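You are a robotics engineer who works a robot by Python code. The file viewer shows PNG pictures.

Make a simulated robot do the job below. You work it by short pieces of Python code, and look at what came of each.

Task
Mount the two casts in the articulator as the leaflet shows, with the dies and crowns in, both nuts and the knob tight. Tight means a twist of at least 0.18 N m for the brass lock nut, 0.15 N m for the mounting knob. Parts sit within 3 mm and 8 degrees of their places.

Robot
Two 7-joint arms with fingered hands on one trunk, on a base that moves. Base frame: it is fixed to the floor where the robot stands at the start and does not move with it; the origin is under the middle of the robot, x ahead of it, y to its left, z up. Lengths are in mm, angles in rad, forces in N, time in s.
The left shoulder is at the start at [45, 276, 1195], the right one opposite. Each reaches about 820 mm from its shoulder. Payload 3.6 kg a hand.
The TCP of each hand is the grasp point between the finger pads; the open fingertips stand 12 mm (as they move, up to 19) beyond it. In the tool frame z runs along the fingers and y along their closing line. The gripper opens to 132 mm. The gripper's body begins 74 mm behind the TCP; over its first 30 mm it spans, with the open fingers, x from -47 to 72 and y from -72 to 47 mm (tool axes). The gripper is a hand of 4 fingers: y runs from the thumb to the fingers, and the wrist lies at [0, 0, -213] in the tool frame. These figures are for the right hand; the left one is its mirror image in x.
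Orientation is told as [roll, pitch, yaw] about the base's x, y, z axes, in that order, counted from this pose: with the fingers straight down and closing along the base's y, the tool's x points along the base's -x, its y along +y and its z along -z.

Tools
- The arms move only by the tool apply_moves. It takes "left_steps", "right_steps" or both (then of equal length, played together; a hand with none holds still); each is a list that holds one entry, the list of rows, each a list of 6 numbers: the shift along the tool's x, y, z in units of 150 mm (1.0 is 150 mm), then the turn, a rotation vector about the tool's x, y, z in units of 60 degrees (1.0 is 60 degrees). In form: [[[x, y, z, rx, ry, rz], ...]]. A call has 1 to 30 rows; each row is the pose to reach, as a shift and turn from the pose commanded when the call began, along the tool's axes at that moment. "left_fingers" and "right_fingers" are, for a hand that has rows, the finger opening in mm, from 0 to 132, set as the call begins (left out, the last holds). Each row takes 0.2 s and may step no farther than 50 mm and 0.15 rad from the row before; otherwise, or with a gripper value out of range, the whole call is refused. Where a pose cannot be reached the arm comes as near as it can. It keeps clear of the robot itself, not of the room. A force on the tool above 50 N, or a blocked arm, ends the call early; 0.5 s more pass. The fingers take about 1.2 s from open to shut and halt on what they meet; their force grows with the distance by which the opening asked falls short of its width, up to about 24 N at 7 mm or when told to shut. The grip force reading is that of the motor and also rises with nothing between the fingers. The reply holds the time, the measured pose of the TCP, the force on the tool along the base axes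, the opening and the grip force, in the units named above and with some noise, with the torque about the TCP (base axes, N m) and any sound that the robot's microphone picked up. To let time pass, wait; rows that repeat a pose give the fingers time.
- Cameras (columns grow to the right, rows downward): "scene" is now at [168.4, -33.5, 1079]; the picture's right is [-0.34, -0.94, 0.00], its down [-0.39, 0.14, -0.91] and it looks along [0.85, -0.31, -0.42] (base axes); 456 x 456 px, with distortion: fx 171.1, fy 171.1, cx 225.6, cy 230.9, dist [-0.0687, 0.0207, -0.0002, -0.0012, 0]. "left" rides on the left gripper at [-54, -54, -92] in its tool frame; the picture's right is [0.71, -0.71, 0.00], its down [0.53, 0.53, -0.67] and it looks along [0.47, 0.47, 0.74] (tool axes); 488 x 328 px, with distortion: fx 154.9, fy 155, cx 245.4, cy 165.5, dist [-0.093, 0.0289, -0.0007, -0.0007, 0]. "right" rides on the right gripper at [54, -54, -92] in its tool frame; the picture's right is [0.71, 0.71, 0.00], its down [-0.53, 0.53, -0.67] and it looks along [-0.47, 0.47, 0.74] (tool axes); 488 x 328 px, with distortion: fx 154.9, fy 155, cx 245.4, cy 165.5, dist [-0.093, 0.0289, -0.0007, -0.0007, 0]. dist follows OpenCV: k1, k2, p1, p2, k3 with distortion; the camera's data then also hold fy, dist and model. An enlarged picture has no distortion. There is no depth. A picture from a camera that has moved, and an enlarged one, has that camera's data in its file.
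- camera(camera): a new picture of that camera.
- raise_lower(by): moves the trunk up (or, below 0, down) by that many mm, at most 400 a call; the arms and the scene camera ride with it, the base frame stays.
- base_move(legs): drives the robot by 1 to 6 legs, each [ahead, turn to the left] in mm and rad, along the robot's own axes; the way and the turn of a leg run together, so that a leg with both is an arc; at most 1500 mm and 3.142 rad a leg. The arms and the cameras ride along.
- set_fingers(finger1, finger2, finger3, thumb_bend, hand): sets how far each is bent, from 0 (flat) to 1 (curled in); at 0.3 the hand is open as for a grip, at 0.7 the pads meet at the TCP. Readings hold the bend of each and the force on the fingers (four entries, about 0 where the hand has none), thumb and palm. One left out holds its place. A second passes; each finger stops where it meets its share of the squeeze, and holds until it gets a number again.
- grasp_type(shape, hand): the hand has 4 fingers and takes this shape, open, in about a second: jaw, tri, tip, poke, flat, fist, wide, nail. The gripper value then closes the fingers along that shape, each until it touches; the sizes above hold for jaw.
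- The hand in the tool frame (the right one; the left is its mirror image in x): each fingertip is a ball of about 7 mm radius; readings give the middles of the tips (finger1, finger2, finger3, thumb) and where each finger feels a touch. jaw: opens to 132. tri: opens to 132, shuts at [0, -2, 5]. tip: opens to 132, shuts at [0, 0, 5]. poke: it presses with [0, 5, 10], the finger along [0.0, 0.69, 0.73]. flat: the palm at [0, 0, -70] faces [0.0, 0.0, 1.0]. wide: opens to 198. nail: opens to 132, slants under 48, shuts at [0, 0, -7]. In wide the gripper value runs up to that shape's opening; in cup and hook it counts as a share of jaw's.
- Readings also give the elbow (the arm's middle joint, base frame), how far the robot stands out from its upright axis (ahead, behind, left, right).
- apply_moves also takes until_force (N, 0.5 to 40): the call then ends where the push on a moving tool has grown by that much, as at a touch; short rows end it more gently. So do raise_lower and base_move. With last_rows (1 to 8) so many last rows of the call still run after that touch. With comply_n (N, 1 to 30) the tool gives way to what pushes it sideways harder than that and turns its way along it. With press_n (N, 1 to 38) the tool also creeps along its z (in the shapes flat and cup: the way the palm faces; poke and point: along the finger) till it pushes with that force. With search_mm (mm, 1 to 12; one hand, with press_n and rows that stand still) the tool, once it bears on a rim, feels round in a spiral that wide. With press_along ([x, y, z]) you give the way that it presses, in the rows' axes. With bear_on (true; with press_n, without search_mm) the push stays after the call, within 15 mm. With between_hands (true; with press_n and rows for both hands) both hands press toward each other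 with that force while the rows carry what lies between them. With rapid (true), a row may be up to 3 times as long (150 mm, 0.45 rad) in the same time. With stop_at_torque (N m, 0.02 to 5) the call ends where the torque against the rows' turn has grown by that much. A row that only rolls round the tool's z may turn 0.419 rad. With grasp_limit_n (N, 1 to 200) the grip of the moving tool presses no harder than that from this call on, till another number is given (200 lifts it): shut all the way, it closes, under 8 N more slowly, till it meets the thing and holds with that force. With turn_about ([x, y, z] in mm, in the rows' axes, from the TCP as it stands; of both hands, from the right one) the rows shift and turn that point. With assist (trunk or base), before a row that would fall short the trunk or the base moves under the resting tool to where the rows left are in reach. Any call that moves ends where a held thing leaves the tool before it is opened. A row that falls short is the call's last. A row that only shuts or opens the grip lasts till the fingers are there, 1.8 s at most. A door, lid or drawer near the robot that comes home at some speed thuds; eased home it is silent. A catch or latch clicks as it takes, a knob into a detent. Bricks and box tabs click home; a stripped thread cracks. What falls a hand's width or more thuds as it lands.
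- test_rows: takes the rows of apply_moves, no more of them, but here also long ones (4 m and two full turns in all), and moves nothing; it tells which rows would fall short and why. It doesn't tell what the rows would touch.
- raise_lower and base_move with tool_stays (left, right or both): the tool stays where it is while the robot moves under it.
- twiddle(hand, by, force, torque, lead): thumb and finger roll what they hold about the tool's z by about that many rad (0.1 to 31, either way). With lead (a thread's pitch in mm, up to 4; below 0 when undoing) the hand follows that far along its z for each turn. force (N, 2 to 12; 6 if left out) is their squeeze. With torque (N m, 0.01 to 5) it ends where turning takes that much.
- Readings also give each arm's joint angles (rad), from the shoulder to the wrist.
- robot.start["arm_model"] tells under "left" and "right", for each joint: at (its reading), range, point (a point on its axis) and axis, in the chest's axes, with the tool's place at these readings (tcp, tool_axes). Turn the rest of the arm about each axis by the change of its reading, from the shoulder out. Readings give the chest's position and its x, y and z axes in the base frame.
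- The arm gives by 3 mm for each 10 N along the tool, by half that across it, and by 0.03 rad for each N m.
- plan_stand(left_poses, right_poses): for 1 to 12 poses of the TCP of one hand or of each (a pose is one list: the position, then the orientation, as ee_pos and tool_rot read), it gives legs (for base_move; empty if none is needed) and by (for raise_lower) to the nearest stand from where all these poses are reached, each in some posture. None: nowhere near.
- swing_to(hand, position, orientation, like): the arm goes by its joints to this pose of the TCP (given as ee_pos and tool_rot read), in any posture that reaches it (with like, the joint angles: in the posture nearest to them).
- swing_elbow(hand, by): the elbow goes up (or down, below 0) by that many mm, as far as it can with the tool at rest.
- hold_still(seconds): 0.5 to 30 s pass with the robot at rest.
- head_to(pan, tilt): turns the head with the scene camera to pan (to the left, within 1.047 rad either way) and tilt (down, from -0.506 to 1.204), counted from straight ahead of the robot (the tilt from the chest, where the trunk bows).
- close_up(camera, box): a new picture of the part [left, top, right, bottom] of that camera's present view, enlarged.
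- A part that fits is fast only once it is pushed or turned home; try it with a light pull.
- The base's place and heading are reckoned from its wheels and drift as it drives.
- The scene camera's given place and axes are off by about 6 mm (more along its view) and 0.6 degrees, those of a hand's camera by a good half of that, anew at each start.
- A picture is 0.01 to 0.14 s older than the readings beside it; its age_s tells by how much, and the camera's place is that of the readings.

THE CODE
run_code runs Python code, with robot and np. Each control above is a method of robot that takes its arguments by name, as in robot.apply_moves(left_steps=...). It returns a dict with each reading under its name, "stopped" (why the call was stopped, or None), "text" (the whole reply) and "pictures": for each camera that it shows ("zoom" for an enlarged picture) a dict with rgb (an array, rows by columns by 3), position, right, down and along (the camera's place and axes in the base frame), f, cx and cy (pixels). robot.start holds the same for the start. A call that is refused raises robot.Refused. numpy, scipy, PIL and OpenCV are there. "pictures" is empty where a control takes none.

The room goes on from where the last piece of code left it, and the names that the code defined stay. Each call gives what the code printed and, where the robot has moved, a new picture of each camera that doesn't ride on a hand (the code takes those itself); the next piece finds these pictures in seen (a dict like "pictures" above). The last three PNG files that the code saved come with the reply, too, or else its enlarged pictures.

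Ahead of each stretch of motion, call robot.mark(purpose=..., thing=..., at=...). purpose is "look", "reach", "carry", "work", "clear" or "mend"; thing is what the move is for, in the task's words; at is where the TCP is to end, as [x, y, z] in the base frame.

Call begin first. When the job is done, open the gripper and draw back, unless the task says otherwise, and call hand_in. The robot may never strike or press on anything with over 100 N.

Request:
begin()

```text
The code runs in /workdir/runs/start0.
time_s: 0.0
left_ee_pos: [527.8, 184.0, 1141.2]
left_tool_rot: [-0.001, 0.001, 0.0]
left_wrist_force: [-0.4, 0.5, 0.0]
left_torque: [0.04, 0.01, -0.01]
left_opening: 132.0
left_finger_force: 0.0
left_shape: jaw
left_bend: [0.3, 0.3, 0.3, 0.3]
left_finger forces: [0.0, 0.1, 0.0, 0.1, 0.0, 0.0]
left_fingertips: [[-73.5, -0.7, 4.8], [-0.7, 72.0, 4.8], [73.3, -0.3, 5.1], [-0.9, -73.5, 4.4]]
left_joint angles: [1.682, 0.784, -1.091, 1.278, -1.429, 1.868, -0.684]
left_elbow: [329.9, 378.0, 1265.9]
right_ee_pos: [349.4, -232.0, 1167.3]
right_tool_rot: [-0.001, 0.002, 0.001]
right_wrist_force: [-0.5, 1.0, -0.3]
right_torque: [0.0, -0.02, 0.0]
right_opening: 132.0
right_finger_force: 0.1
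right_shape: jaw
right_bend: [0.3, 0.3, 0.3, 0.3]
right_finger forces: [0.0, 0.0, 0.1, 0.0, 0.0, 0.0]
right_fingertips: [[71.8, 0.5, 5.1], [0.3, 72.0, 5.3], [-72.4, -0.6, 5.4], [0.2, -72.3, 5.0]]
right_joint angles: [1.513, 1.134, -0.747, 2.054, 2.011, -1.969, -0.195]
right_elbow: [270.3, -484.5, 1261.0]
trunk travel left (down, up): [-450.0, 226.0]
robot x, y, heading: [0.9, -1.4, 0.0]
stands out: [609.0, 253.0, 451.0, 554.0]
chest position: [4.5, -0.8, 1172.3]
chest axes: [[0.9998, 0.0, -0.0219], [0.0, 1.0, 0.0], [0.0219, 0.0, 0.9998]]
head pan, tilt: [-0.351, 0.429]
at 0 s; pictures: scene
```

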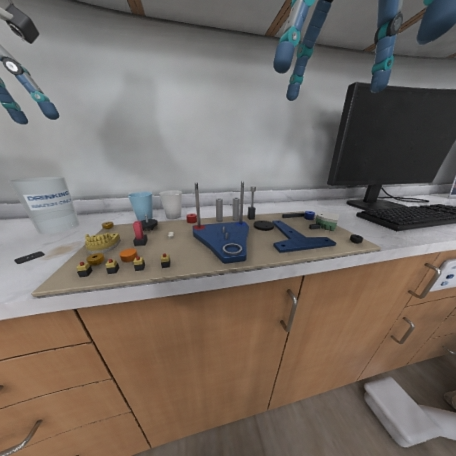

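```python
from PIL import Image
import json
print(robot.start.keys())
print({k:v for k,v in robot.start['pictures']['scene'].items() if k!='rgb'})
def save(p,name,scale=1):
    im=Image.fromarray(p['rgb'])
    if scale!=1: im=im.resize((int(im.width*scale),int(im.height*scale)),Image.LANCZOS)
    im.save(name)
r=robot.close_up(camera='scene',box=[20,160,200,310]); z=r['pictures']['zoom']; print(z['rgb'].shape,{k:v for k,v in z.items() if k!='rgb'}); save(z,'a.png')
r=robot.close_up(camera='scene',box=[170,160,300,290]); z=r['pictures']['zoom']; save(z,'b.png')
r=robot.close_up(camera='scene',box=[250,160,400,290]); z=r['pictures']['zoom']; save(z,'c.png')
print(r['text'])
```

```text
dict_keys(['stopped', 'text', 'time_s', 'left_ee_pos', 'left_tool_rot', 'left_wrist_force', 'left_torque', 'left_opening', 'left_finger_force', 'left_shape', 'left_bend', 'left_finger forces', 'left_fingertips', 'left_joint angles', 'left_elbow', 'right_ee_pos', 'right_tool_rot', 'right_wrist_force', 'right_torque', 'right_opening', 'right_finger_force', 'right_shape', 'right_bend', 'right_finger forces', 'right_fingertips', 'right_joint angles', 'right_elbow', 'trunk travel left (down, up)', 'robot x, y, heading', 'stands out', 'chest position', 'chest axes', 'head pan, tilt', 'pictures', 'arm_model'])
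{'position': array([ 168.4,  -33.5, 1079. ]), 'right': array([-3.434e-01, -9.392e-01,  3.000e-04]), 'down': array([-0.3916,  0.1429, -0.909 ]), 'along': array([ 0.8536, -0.3123, -0.4169]), 'f': 171.1, 'cx': 225.6, 'cy': 230.9, 'fy': 171.1, 'dist': array([-0.0687,  0.0207, -0.0002, -0.0012,  0.    ]), 'model': 'radial', 'age_s': 0.04}
(456, 456, 3) {'position': array([ 168.4,  -33.5, 1079. ]), 'right': array([-3.434e-01, -9.392e-01,  3.000e-04]), 'down': array([-0.3916,  0.1429, -0.909 ]), 'along': array([ 0.8536, -0.3123, -0.4169]), 'f': 407.6, 'cx': 516.9, 'cy': 217.4, 'age_s': 0.04}
2.83 times; it has an f, cx and cy of its own
at 0 s; pictures: a.png, b.png, c.png
```

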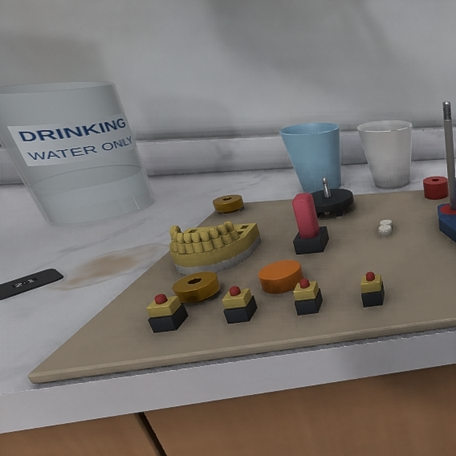

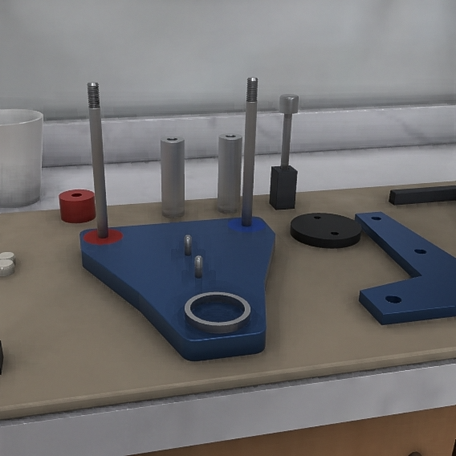

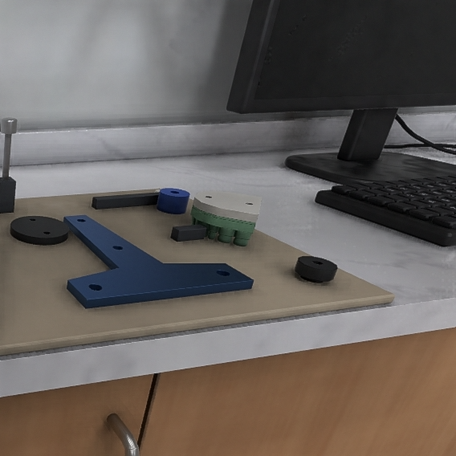

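```python
for c in ['left','right']:
    r=robot.camera(camera=c); p=r['pictures'][c]; save(p,c+'.png',2); print({k:v for k,v in p.items() if k!='rgb'})
r=robot.camera(camera='scene'); save(r['pictures']['scene'],'s.png',2)
print(json.dumps(robot.start['arm_model'],default=lambda o:o.tolist()))
```

```text
{'position': array([ 582.7,  131.7, 1233.1]), 'right': array([-0.7072, -0.707 ,  0.001 ]), 'down': array([-0.525 ,  0.526 ,  0.6691]), 'along': array([-0.4736,  0.4727, -0.7432]), 'f': 154.9, 'cx': 245.4, 'cy': 165.5, 'fy': 155.0, 'dist': array([-0.093 ,  0.0289, -0.0007, -0.0007,  0.    ]), 'model': 'radial', 'age_s': 0.031}
{'position': array([ 295.5, -285.3, 1257.1]), 'right': array([-7.065e-01,  7.077e-01,  6.000e-04]), 'down': array([0.5269, 0.5255, 0.6681]), 'along': array([ 0.4724,  0.4724, -0.7441]), 'f': 154.9, 'cx': 245.4, 'cy': 165.5, 'fy': 155.0, 'dist': array([-0.093 ,  0.0289, -0.0007, -0.0007,  0.    ]), 'model': 'radial', 'age_s': 0.051}
{"left": {"at": [1.68197, 0.78348, -1.09153, 1.2781, -1.43012, 1.8682, -0.68347], "range": [[-1.15192, 2.96706], [-0.40143, 2.56563], [-2.56563, 2.56563], [0.03491, 2.51327], [-2.86234, 2.86234], [-2.00713, 2.00713], [-3.00197, 3.00197]], "point": [[18.8, 214.6, 1.5], [38.8, 276.0, 22.8], [121.1, 314.9, 44.6], [323.7, 379.3, 102.5], [400.3, 330.2, 135.1], [517.3, 185.0, 195.0], [518.5, 185.0, 140.0]], "axis": [[0.0003, -0.9553, -0.2955], [-0.1118, -0.2937, 0.9493], [-0.8797, -0.4152, -0.232], [0.3124, -0.1364, -0.9401], [-0.5973, 0.7414, -0.306], [0.7752, 0.6315, 0.0169], [-0.0217, 0.0, 0.9998]], "slides": [false, false, false, false, false, false, false], "tcp": [521.9, 185.0, -17.8], "tool_axes": [[-0.9998, -0.0001, -0.0217], [-0.0001, 1.0, 0.0], [0.0217, 0.0, -0.9998]]}, "right": {"at": [1.5125, 1.13377, -0.74665, 2.05443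, 2.01062, -1.96856, -0.19478], "range": [[-1.15192, 2.96706], [-0.40143, 2.56563], [-2.56563, 2.56563], [0.03491, 2.51327], [-2.86234, 2.86234], [-2.00713, 2.00713], [-3.00197, 3.00197]], "point": [[18.8, -214.6, 1.5], [38.9, -277.0, 19.6], [101.7, -344.3, 36.6], [264.1, -482.5, 92.1], [304.4, -409.0, 140.1], [337.7, -231.9, 216.7], [338.9, -231.9, 161.7]], "axis": [[-0.0003, -0.9553, 0.2955], [-0.0574, -0.295, -0.9538], [0.6708, -0.7189, 0.182], [-0.5037, -0.2616, 0.8233], [0.1699, 0.9045, 0.3913], [0.9809, -0.1936, 0.0215], [0.0219, 0.0001, -0.9998]], "slides": [false, false, false, false, false, false, false], "tcp": [342.4, -231.9, 3.9], "tool_axes": [[-0.9998, 0.0, -0.0219], [0.0, 1.0, 0.0001], [0.0219, 0.0001, -0.9998]]}}
at 0 s; pictures: left.png, right.png, s.png
```

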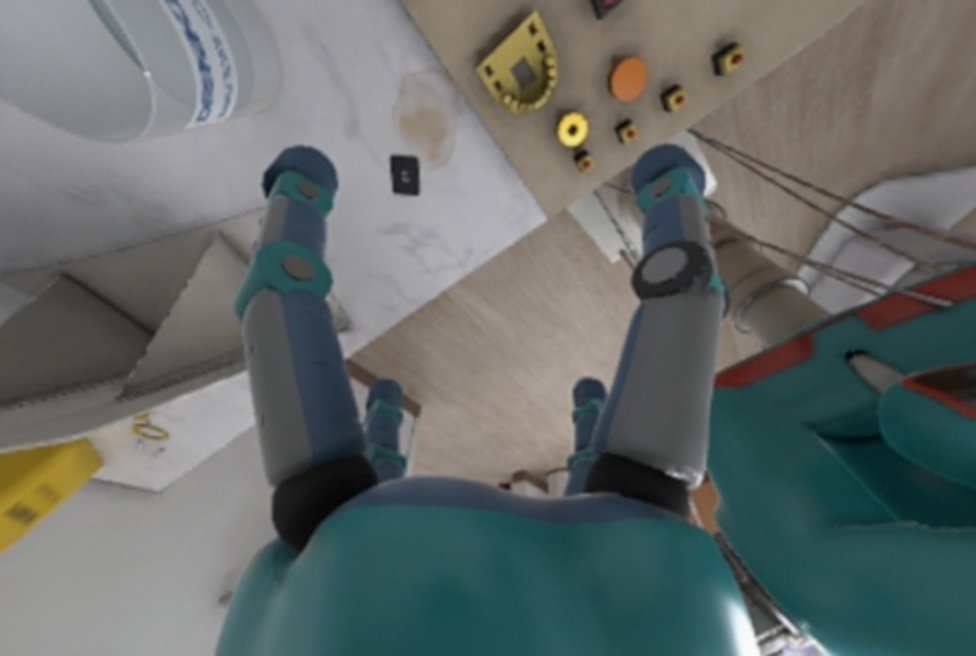

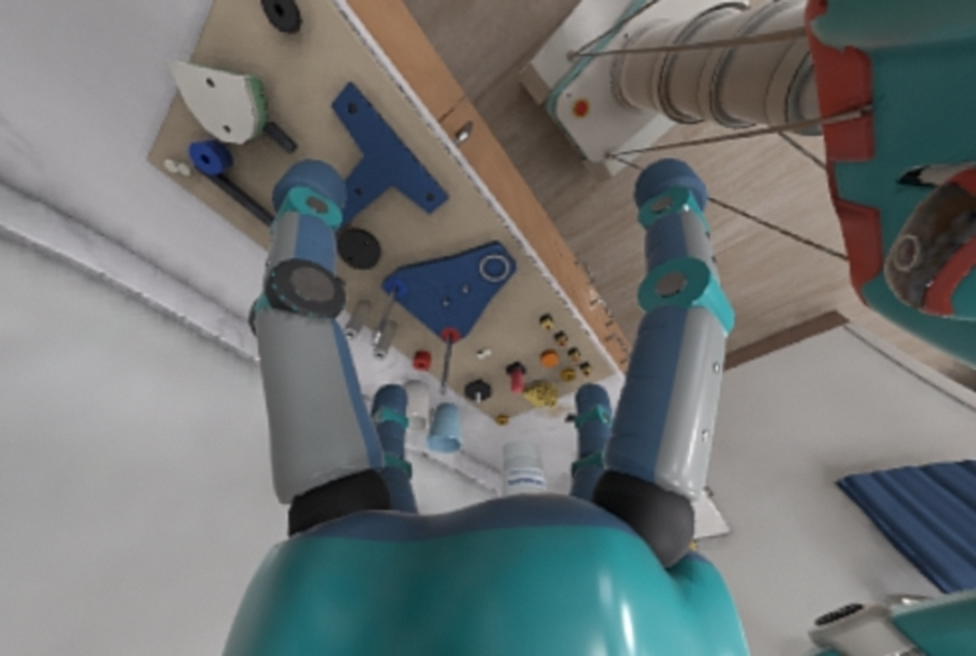

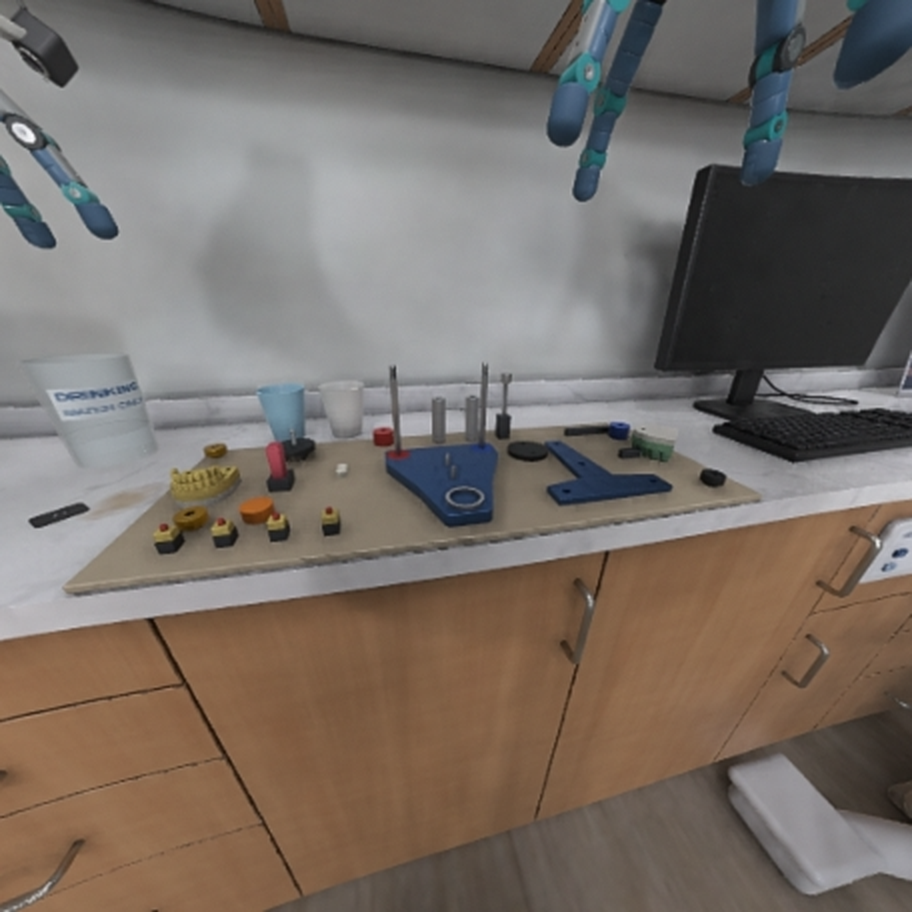

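```python
robot.mark(purpose='look',thing='leaflet',at=[349,-232,1167])
r=robot.head_to(pan=-1.04,tilt=0.45); print(r['text'][-300:])
r=robot.camera(camera='scene'); save(r['pictures']['scene'],'s.png',2); print({k:v for k,v in r['pictures']['scene'].items() if k!='rgb'})
```

```text
_elbow: [270.7, -482.2, 1260.3]
trunk travel left (down, up): [-450.0, 226.0]
robot x, y, heading: [0.9, -1.4, 0.0]
stands out: [609.0, 253.0, 451.0, 554.0]
chest position: [4.5, -0.8, 1172.3]
chest axes: [[0.9998, 0.0, -0.0219], [0.0, 1.0, 0.0], [0.0219, 0.0, 0.9998]]
head pan, tilt: [-1.04, 0.449]
{'position': array([ 125.9,  -83.8, 1077.2]), 'right': array([-8.625e-01, -5.060e-01,  8.000e-04]), 'down': array([-0.2204,  0.3741, -0.9008]), 'along': array([ 0.4555, -0.7771, -0.4342]), 'f': 171.1, 'cx': 225.6, 'cy': 230.9, 'fy': 171.1, 'dist': array([-0.0687,  0.0207, -0.0002, -0.0012,  0.    ]), 'model': 'radial', 'age_s': 0.032}
at 1 s; pictures: scene, s.png
```

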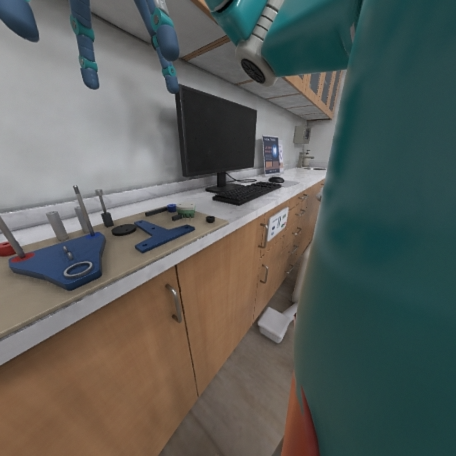

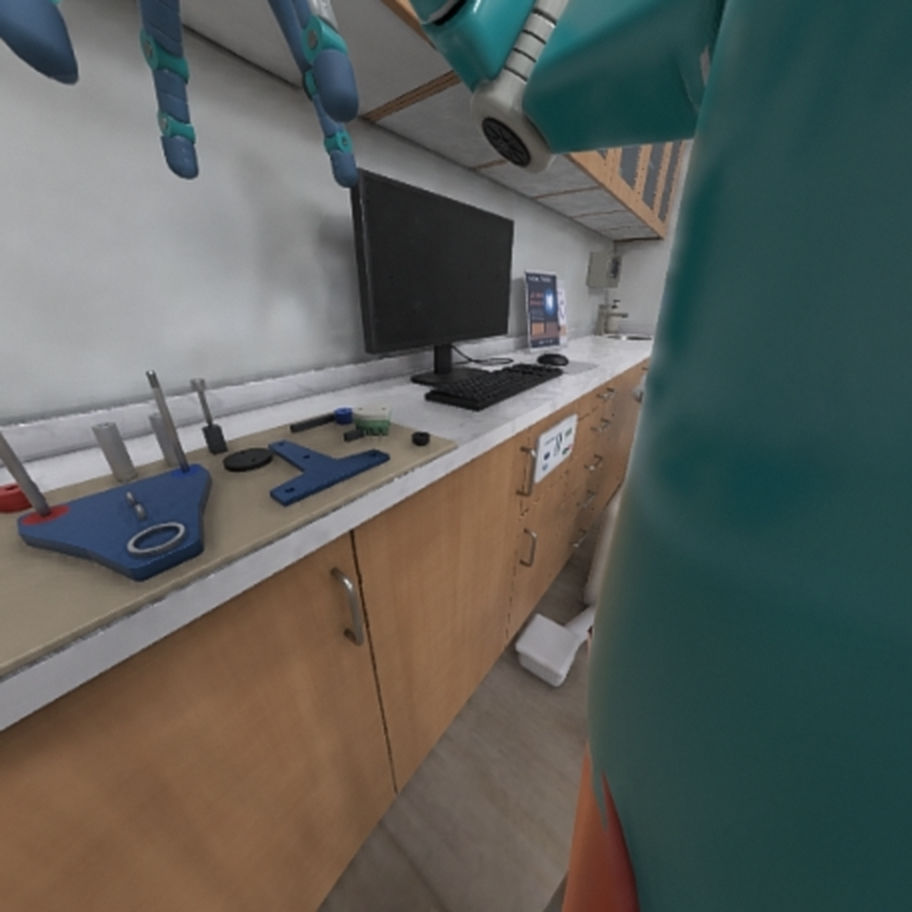

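```python
r=robot.close_up(camera='scene',box=[255,200,301,246]); z=r['pictures']['zoom']; save(z,'a.png',2); print(r['text'])
r=robot.close_up(camera='scene',box=[250,125,301,180]); z=r['pictures']['zoom']; save(z,'b.png',1)
```

```text
9.66 times; it has an f, cx and cy of its own
at 1 s; pictures: a.png, b.png
```

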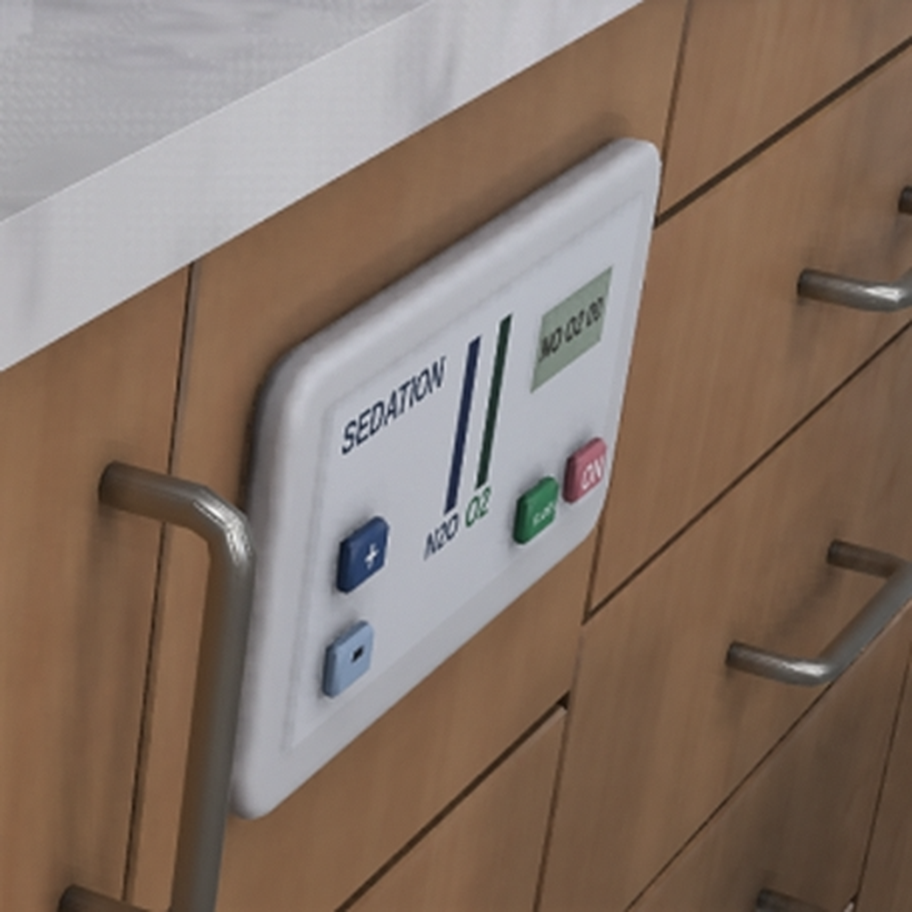

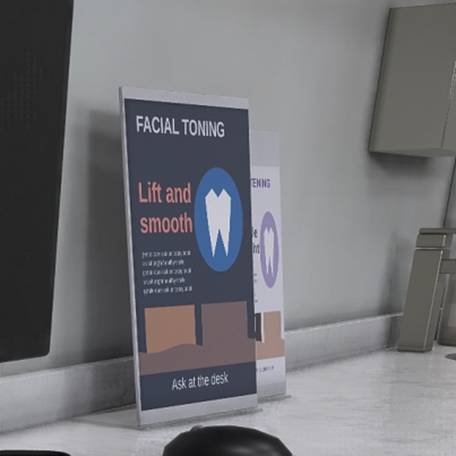

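```python
r=robot.close_up(camera='left',box=[20,160,140,260]); z=r['pictures']['zoom']; save(z,'a.png',2); print(r['text'])
r=robot.head_to(pan=0.75,tilt=0.3); 
r=robot.camera(camera='scene'); save(r['pictures']['scene'],'s.png',2); print({k:v for k,v in r['pictures']['scene'].items() if k!='rgb'})
```

```text
3.04 times; it has an f, cx and cy of its own
{'position': array([ 149. ,   67.6, 1091.9]), 'right': array([ 6.831e-01, -7.303e-01, -7.000e-04]), 'down': array([-0.2157, -0.2009, -0.9556]), 'along': array([ 0.6978,  0.6529, -0.2948]), 'f': 171.1, 'cx': 225.6, 'cy': 230.9, 'fy': 171.1, 'dist': array([-0.0687,  0.0207, -0.0002, -0.0012,  0.    ]), 'model': 'radial', 'age_s': 0.052}
at 4 s; pictures: scene, a.png, s.png
```

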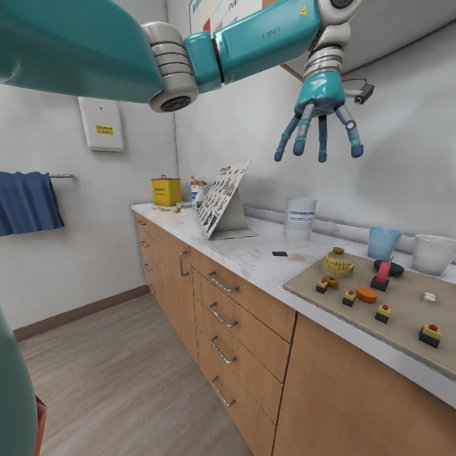

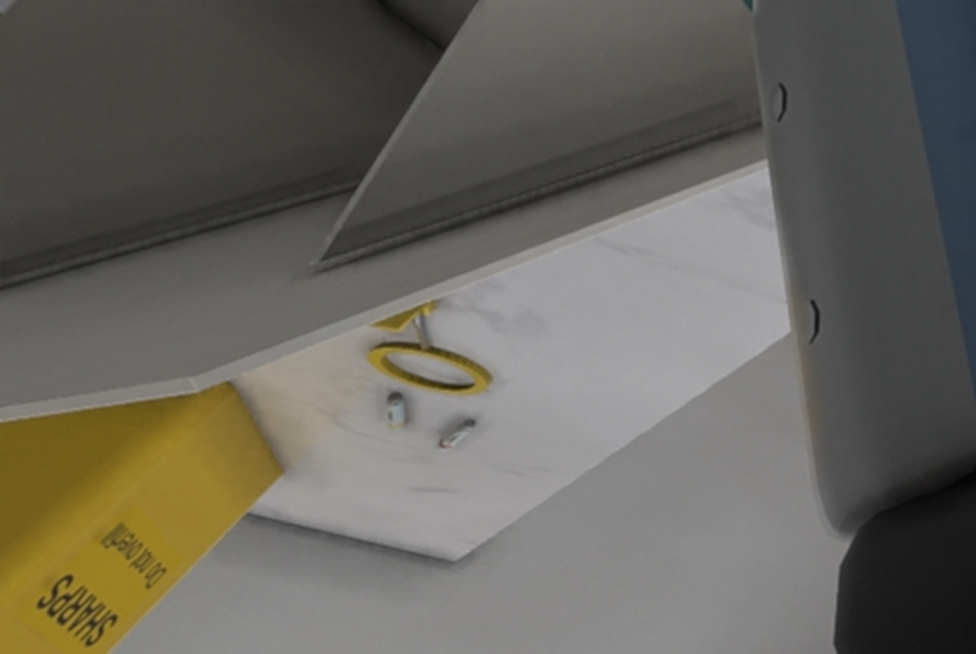

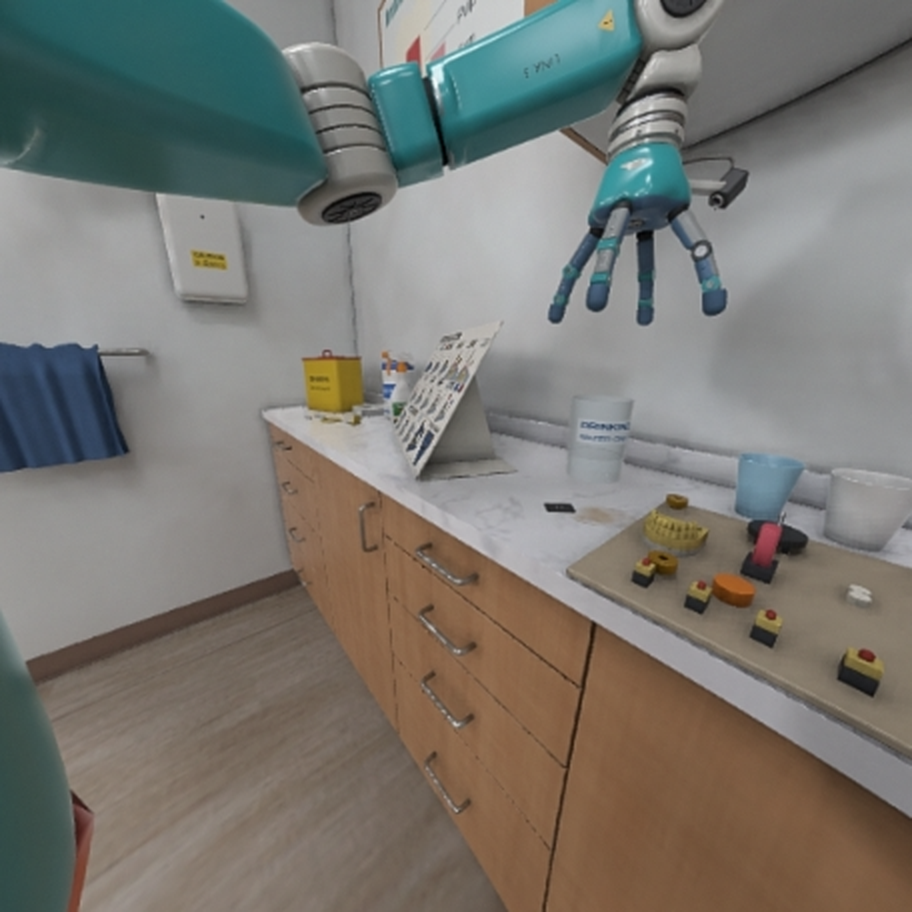

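```python
r=robot.close_up(camera='scene',box=[183,158,263,242]); z=r['pictures']['zoom']; save(z,'a.png',2); print(r['text']); zl=z
print({k:v for k,v in z.items() if k!='rgb'})
```

```text
5.35 times; it has an f, cx and cy of its own
{'position': array([ 149. ,   67.6, 1091.9]), 'right': array([ 6.831e-01, -7.303e-01, -7.000e-04]), 'down': array([-0.2157, -0.2009, -0.9556]), 'along': array([ 0.6978,  0.6529, -0.2948]), 'f': 916.1, 'cx': 241.6, 'cy': 396.3, 'age_s': 0.052}
at 4 s; pictures: a.png
```

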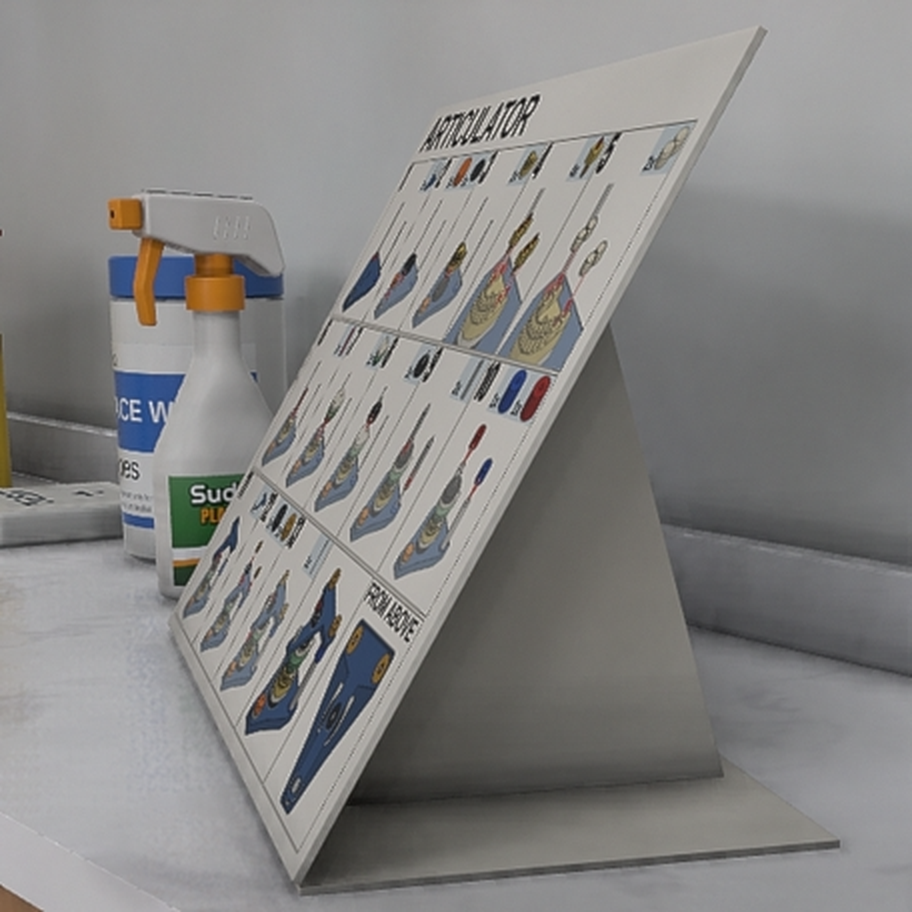

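```python
import cv2
def ray(p,u,v):
    if 'dist' in p and p.get('dist') is not None:
        K=np.array([[p['f'],0,p['cx']],[0,p.get('fy',p['f']),p['cy']],[0,0,1]])
        x,y=cv2.undistortPointsIter(np.array([[[u,v]]],float),K,np.array(p['dist']),None,None,(3,100,1e-9))[0,0]
    else:
        x=(u-p['cx'])/p['f']; y=(v-p['cy'])/p['f']
    d=np.array(p['right'])*x+np.array(p['down'])*y+np.array(p['along'])
    return np.array(p['position'],float),d/np.linalg.norm(d)
def onz(p,u,v,z):
    o,d=ray(p,u,v); return o+d*(z-o[2])/d[2]
def proj(p,P):
    P=np.atleast_2d(np.array(P,float))-np.array(p['position'])
    c=np.stack([P@np.array(p['right']),P@np.array(p['down']),P@np.array(p['along'])],1)
    x=c[:,0]/c[:,2]; y=c[:,1]/c[:,2]
    if 'dist' in p and p.get('dist') is not None:
        k1,k2,p1,p2,k3=p['dist']; r2=x*x+y*y; f=1+k1*r2+k2*r2*r2+k3*r2**3
        x,y=x*f+2*p1*x*y+p2*(r2+2*x*x), y*f+p1*(r2+2*y*y)+2*p2*x*y
    return np.stack([x*p['f']+p['cx'],y*p.get('fy',p['f'])+p['cy']],1)
def tri(obs):
    A=np.zeros((3,3));b=np.zeros(3);rs=[]
    for p,u,v in obs:
        o,d=ray(p,u,v);M=np.eye(3)-np.outer(d,d);A+=M;b+=M@o;rs.append((o,M))
    X=np.linalg.solve(A,b)
    return X,[round(float(np.linalg.norm(M@(X-o))),1) for o,M in rs]
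np.set_printoptions(precision=1,suppress=True)
S0=robot.start['pictures']['scene']
L0=robot.camera(camera='left')['pictures']['left']; R0=robot.camera(camera='right')['pictures']['right']; S2=robot.camera(camera='scene')['pictures']['scene']
print('mat corner',tri([(S0,33,294),(L0,273,110),(S2,284,286)]))
print('orange',tri([(S0,128.5,253),(L0,314,39),(R0,274.5,179),(S2,367,293)]))
for uv in [(297,885),(170,622),(840,845)]:
    print(onz(zl,uv[0]/2,uv[1]/2,860))
```

```text
mat corner (array([440.9, 181.7, 888. ]), [3.1, 4.4, 1.9])
orange (array([494.8,  50.6, 902.8]), [2.5, 1.8, 1.2, 0.5])
[566.6 552.5 860. ]
[826.7 965.5 860. ]
[742.4 430.9 860. ]
at 4 s; pictures: none, as the robot has not moved
```

```python
for uv in [(297,885),(170,622),(840,845)]:
    print(onz(zl,uv[0]/2,uv[1]/2,884))
for uv in [(0,319),(225,283),(420,251)]: print('edge',onz(S0,*uv,884))
for uv in [(132,207),(210,263),(300,311),(455,402)]: print('edge',onz(S2,*uv,884))
def zoom(cam,box,n=1):
    acc=0
    for i in range(n):
        z=robot.close_up(camera=cam,box=[float(b) for b in box])['pictures']['zoom']; acc=acc+z['rgb'].astype(float)
    z=dict(z); z['rgb']=(acc/n).round().astype(np.uint8); return z
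z=zoom('scene',[183,158,263,242],6)
src=np.float32([(440,108),(760,28),(297,878),(170,622)])/2
H=cv2.getPerspectiveTransform(src,np.float32([(0,0),(1400,0),(1400,1000),(0,1000)]))
Image.fromarray(cv2.warpPerspective(z['rgb'],H,(1400,1000),flags=cv2.INTER_CUBIC)).save('a.png')
```

```text
[523.4 502.3 884. ]
[756.5 872.6 884. ]
[681.  393.3 884. ]
edge [407.8 194.5 884. ]
edge [ 374.4 -107.9  884. ]
edge [ 311.5 -559.5  884. ]
edge [ 605.5 1496.2  884. ]
edge [409.6 366.3 884. ]
edge [396.7 130.8 884. ]
edge [380.  -23.7 884. ]
at 4 s; pictures: a.png
```

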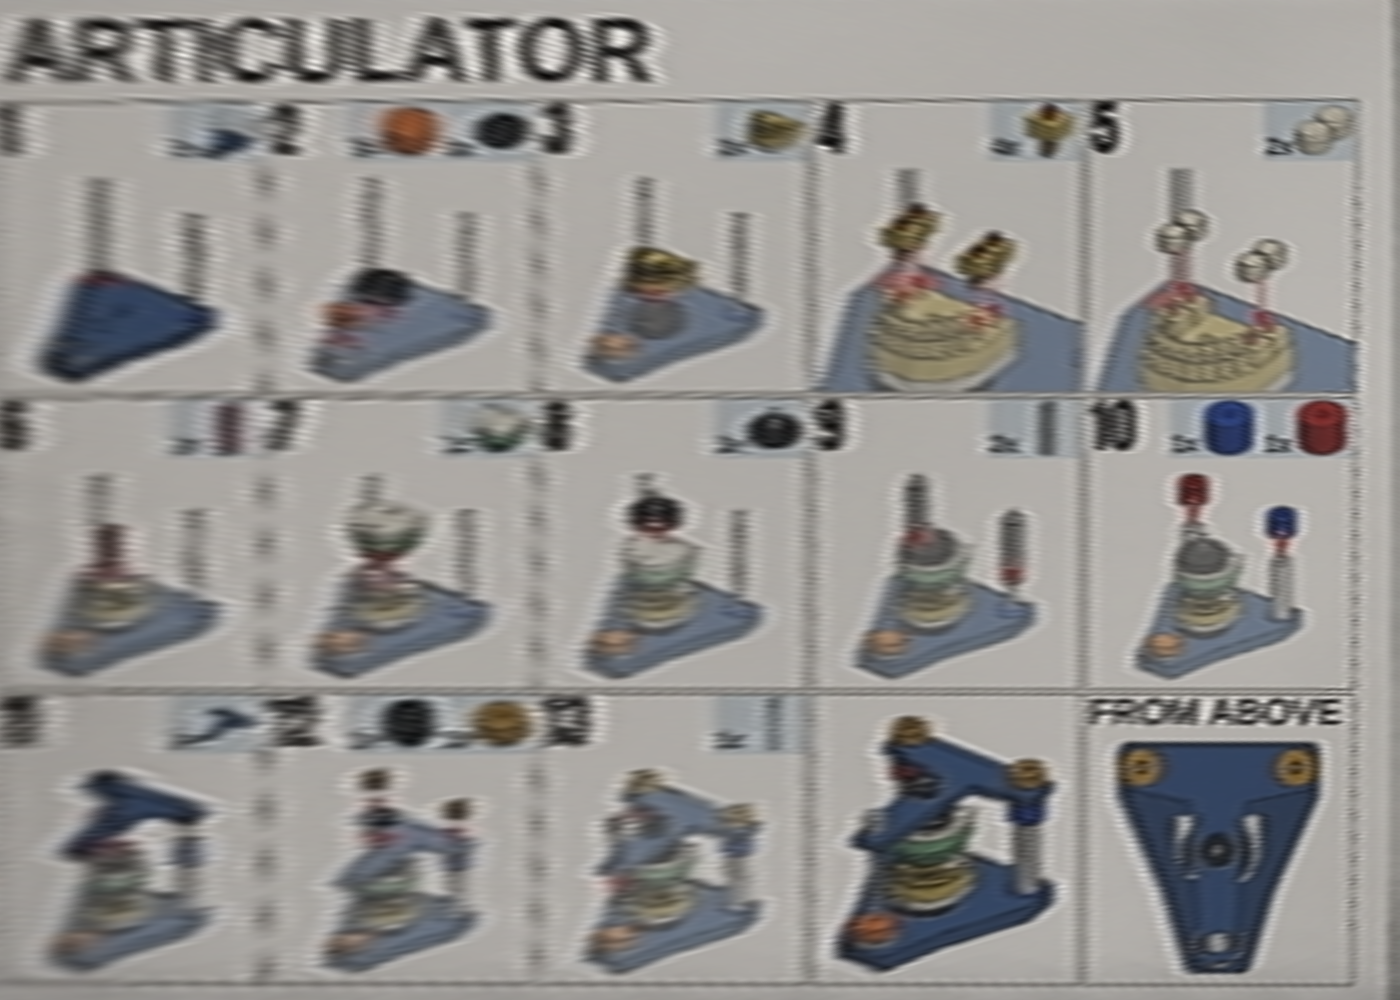

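```python
zA=zoom('scene',[305,235,385,315],4); save(zA,'a.png',2)
zB=zoom('scene',[365,250,456,355],4); save(zB,'b.png',2)
zC=zoom('left',[230,0,380,100],4); save(zC,'c.png',2)
```

```text
at 4 s; pictures: a.png, b.png, c.png
```

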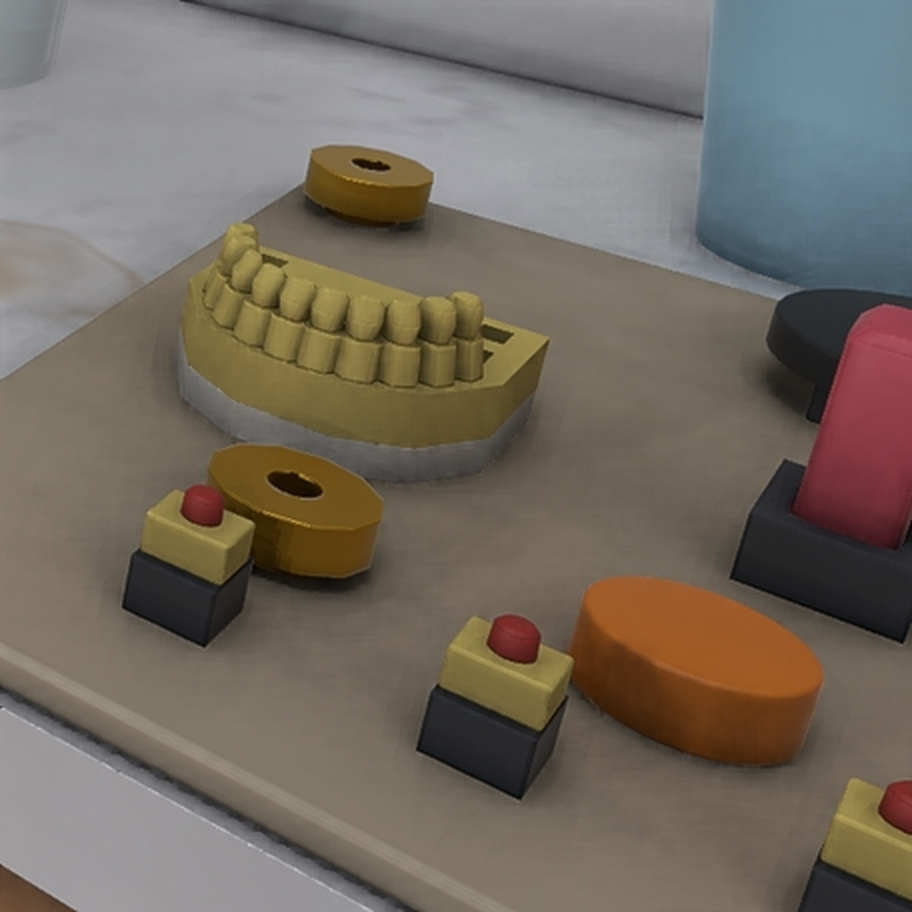

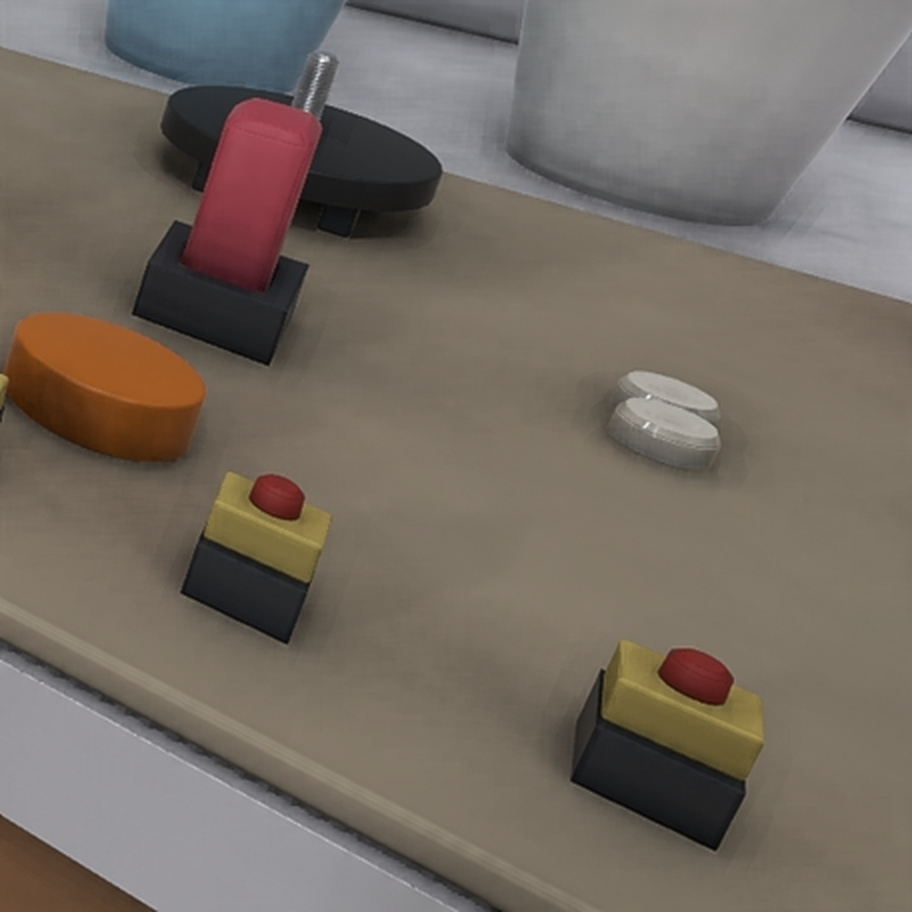

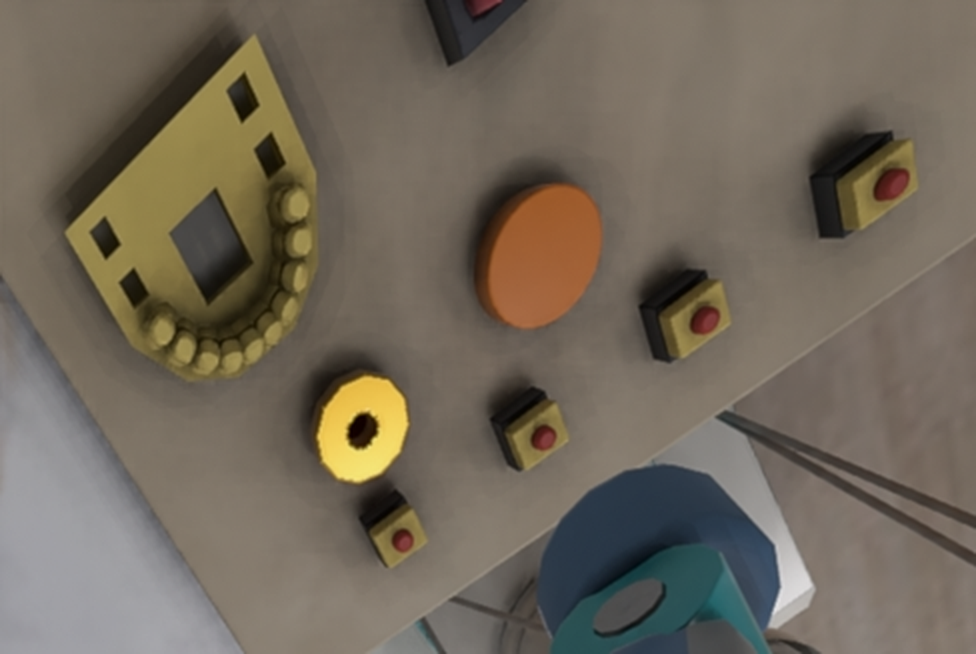

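```python
zD=zoom('right',[60,0,190,105],4); save(zD,'a.png',2)
zE=zoom('right',[160,30,280,150],4); save(zE,'b.png',2)
zF=zoom('right',[170,120,310,225],4); save(zF,'c.png',2)
```

```text
at 4 s; pictures: a.png, b.png, c.png
```

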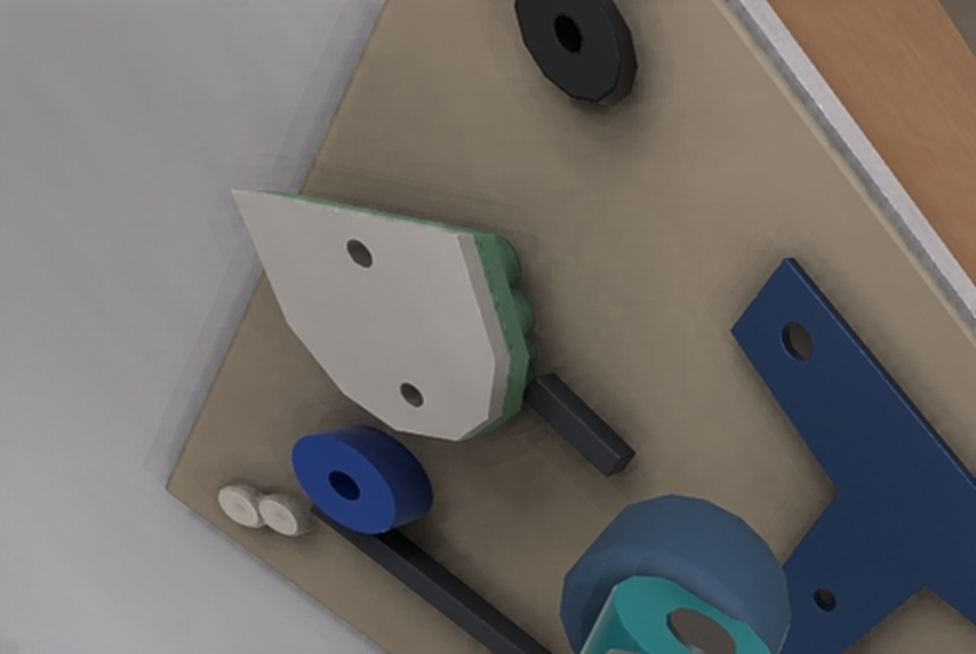

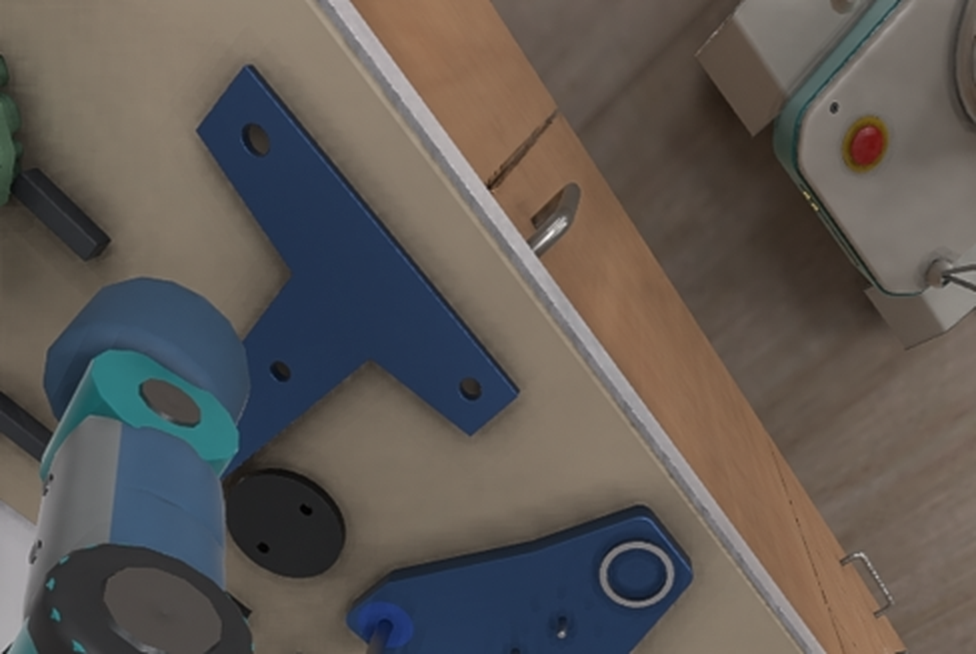

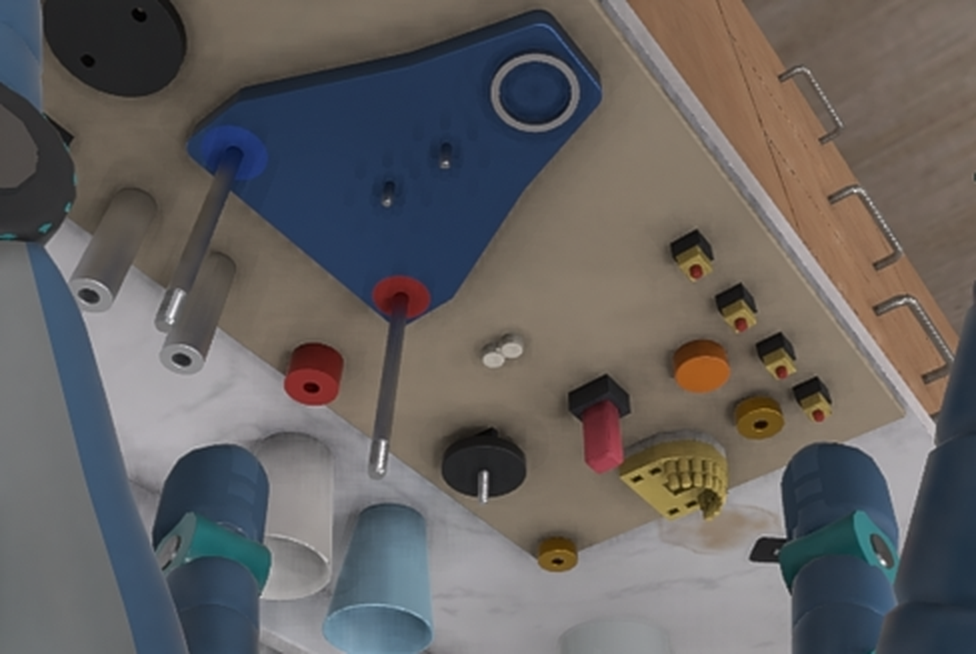

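```python
from scipy.spatial.transform import Rotation as Rot, Slerp
R00=np.diag([-1.,1,-1])
def rpy2R(rpy): return Rot.from_euler('xyz',rpy).as_matrix()@R00
def R2rpy(R): return Rot.from_matrix(R@R00.T).as_euler('xyz')
S1=dict(S0); S1.update(position=np.array([125.9,-83.8,1077.2]),right=np.array([-.8625,-.506,.0008]),down=np.array([-.2204,.3741,-.9008]),along=np.array([.4555,-.7771,-.4342]))
print('backsplash foot',onz(S0,200,205,884),onz(S0,100,213,884),onz(S0,300,198,884), onz(S2,300,232,884))
n=np.array([0.992,-0.127,0])
def onplane(p,u,v,P0,n):
    o,d=ray(p,u,v); return o+d*((np.array(P0)-o)@n)/(d@n)
W=onz(S0,200,205,884)+n*20
print('cab back',onplane(S0,200,25,W,n),onplane(S0,300,42,W,n),onplane(S2,400,42,W,n))
zc=onplane(S0,200,25,W,n)[2]
print('cab front',onz(S1,200,10,zc),onz(S1,300,90,zc),onz(S2,283,65,zc))
def zz(z,u,v,s=2): return (z,u/s,v/s)
print('posts',tri([(S0,196.5,183),zz(zF,378,470)]),tri([(S0,242.3,181.7),zz(zF,168,322)]))
print('ring',tri([(S0,232.3,248.3),zz(zF,534,93)]))
print('die4',tri([zz(zB,697,663),zz(zC,896,183),zz(zF,696,272)]))
print('die1',tri([zz(zA,203,495),zz(zC,403,541),zz(zF,819,416)]))
print('nutfar',tri([zz(zA,370,163),zz(zF,557,561)]))
print('mat corner',tri([(S0,381,247),(R0,168,-8)]),onz(zD,84,244,888))
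```

```text
backsplash foot [ 842.6 -168.5  884. ] [874.8 200.7 884. ] [ 802.9 -649.4  884. ] [837.2 294.9 884. ]
cab back [ 858.2 -203.9 1442.7] [ 814.4 -546.  1441.9] [ 898.9  113.7 1453.3]
cab front [ 535.1 -639.1 1442.7] [  392.2 -1496.   1442.7] [ 745.9  375.3 1442.7]
posts (array([ 560.6, -105.7, 1018.9]), [2.0, 2.0]) (array([ 546.7, -212.4, 1018.2]), [2.3, 2.3])
ring (array([ 432.4, -141.7,  913.1]), [2.5, 2.5])
die4 (array([446.7, -15.5, 915.7]), [0.8, 0.4, 0.7])
die1 (array([464.9, 118.4, 915.9]), [0.5, 0.5, 0.8])
nutfar (array([677.7, 130. , 908.6]), [1.0, 1.0])
mat corner (array([ 332.7, -409.5,  917.9]), [10.4, 10.4]) [ 620.3 -507.7  888. ]
at 4 s; pictures: none, as the robot has not moved
```

```python
last={'r':robot.start}
cmd={}
def meas(h,r=None):
    r=r or last['r']; return np.array(r[h+'_ee_pos'],float),rpy2R(r[h+'_tool_rot'])
for h in ['left','right']: cmd[h]=meas(h)
def Rz(a): return Rot.from_euler('z',a).as_matrix()
def down(yaw_deg): return Rz(np.radians(yaw_deg))@R00
def rows_from(P0,R0,poses):
    out=[]
    for P,R in poses:
        out.append(list(R0.T@(np.array(P)-P0)/150)+list(Rot.from_matrix(R0.T@R).as_rotvec()/(np.pi/3)))
    return [[float(x) for x in r] for r in out]
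CAMP={'left':np.array([-54,-54,-92.]),'right':np.array([54,-54,-92.])}
# look pose
Lc=np.array([693,654,1020.])
def lookpose(C,tilt_extra=8):
    a=(Lc-C)/np.linalg.norm(Lc-C)
    az=np.arctan2(a[1],a[0]); el=np.arcsin(-a[2])-np.radians(tilt_extra)
    R=down(np.degrees(az)-135)
    axis=np.array([-np.sin(az),np.cos(az),0])
    R=Rot.from_rotvec(axis*(el-np.radians(48))).as_matrix()@R
    return C-R@CAMP['left'],R
for C in [(400,560,1200),(400,640,1200),(380,700,1180)]:
    P,R=lookpose(np.array(C,float),14); print(P,np.degrees(R2rpy(R)))
    print(robot.test_rows(left_steps=[rows_from(*cmd['left'],[(P,R)])])['text'])
for zt in [150,200,250,300]:
    print(zt,[onz(zE,u/2,v/2,zt) for u,v in [(775,140),(880,295),(697,55),(752,135),(905,348)]])
```

```text
[ 507.9  594.6 1161.8] [  23.6   21.8 -112.6]
left hand would fall short: row 1 (row 1: joint 7 at its end (1 is at the shoulder); short by 54.0 mm and 0.279 rad; another posture of the arm reaches the last pose; with assist the robot looks for a place from which the rows are in reach)
left fingertips at the last pose, as now bent (base frame): [[483.0, 534.0, 1133.0], [567.0, 561.0, 1187.0], [536.0, 659.0, 1187.0], [452.0, 632.0, 1133.0]]
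[ 512.3  645.4 1159.4] [  22.6   21.  -128. ]
left hand would fall short: row 1 (row 1: joint 7 at its end (1 is at the shoulder); short by 113.0 mm and 0.576 rad; another posture of the arm reaches the last pose; with assist the robot looks for a place from which the rows are in reach)
left fingertips at the last pose, as now bent (base frame): [[472.0, 593.0, 1131.0], [561.0, 597.0, 1184.0], [556.0, 700.0, 1184.0], [467.0, 696.0, 1131.0]]
[ 494.2  683.2 1148.8] [  26.5   24.  -137.6]
left hand would fall short: row 1 (row 1: joint 7 at its end (1 is at the shoulder); short by 147.0 mm and 0.733 rad; another posture of the arm reaches the last pose; with assist the robot looks for a place from which the rows are in reach)
left fingertips at the last pose, as now bent (base frame): [[447.0, 639.0, 1117.0], [530.0, 627.0, 1177.0], [545.0, 729.0, 1177.0], [462.0, 741.0, 1117.0]]
150 [array([ 237.8, -102.5,  150. ]), array([240.6, 116.5, 150. ]), array([ 252. , -219.4,  150. ]), array([ 253.4, -124.4,  150. ]), array([251.9, 193.6, 150. ])]
200 [array([ 240.4, -110.8,  200. ]), array([243.1,  98.3, 200. ]), array([ 253.9, -222.5,  200. ]), array([ 255.3, -131.7,  200. ]), array([253.9, 171.9, 200. ])]
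250 [array([ 243. , -119.1,  250. ]), array([245.6,  80.2, 250. ]), array([ 255.9, -225.5,  250. ]), array([ 257.2, -139. ,  250. ]), array([255.9, 150.3, 250. ])]
300 [array([ 245.6, -127.4,  300. ]), array([248.1,  62. , 300. ]), array([ 257.9, -228.5,  300. ]), array([ 259.1, -146.3,  300. ]), array([257.8, 128.6, 300. ])]
at 4 s; pictures: scene
```

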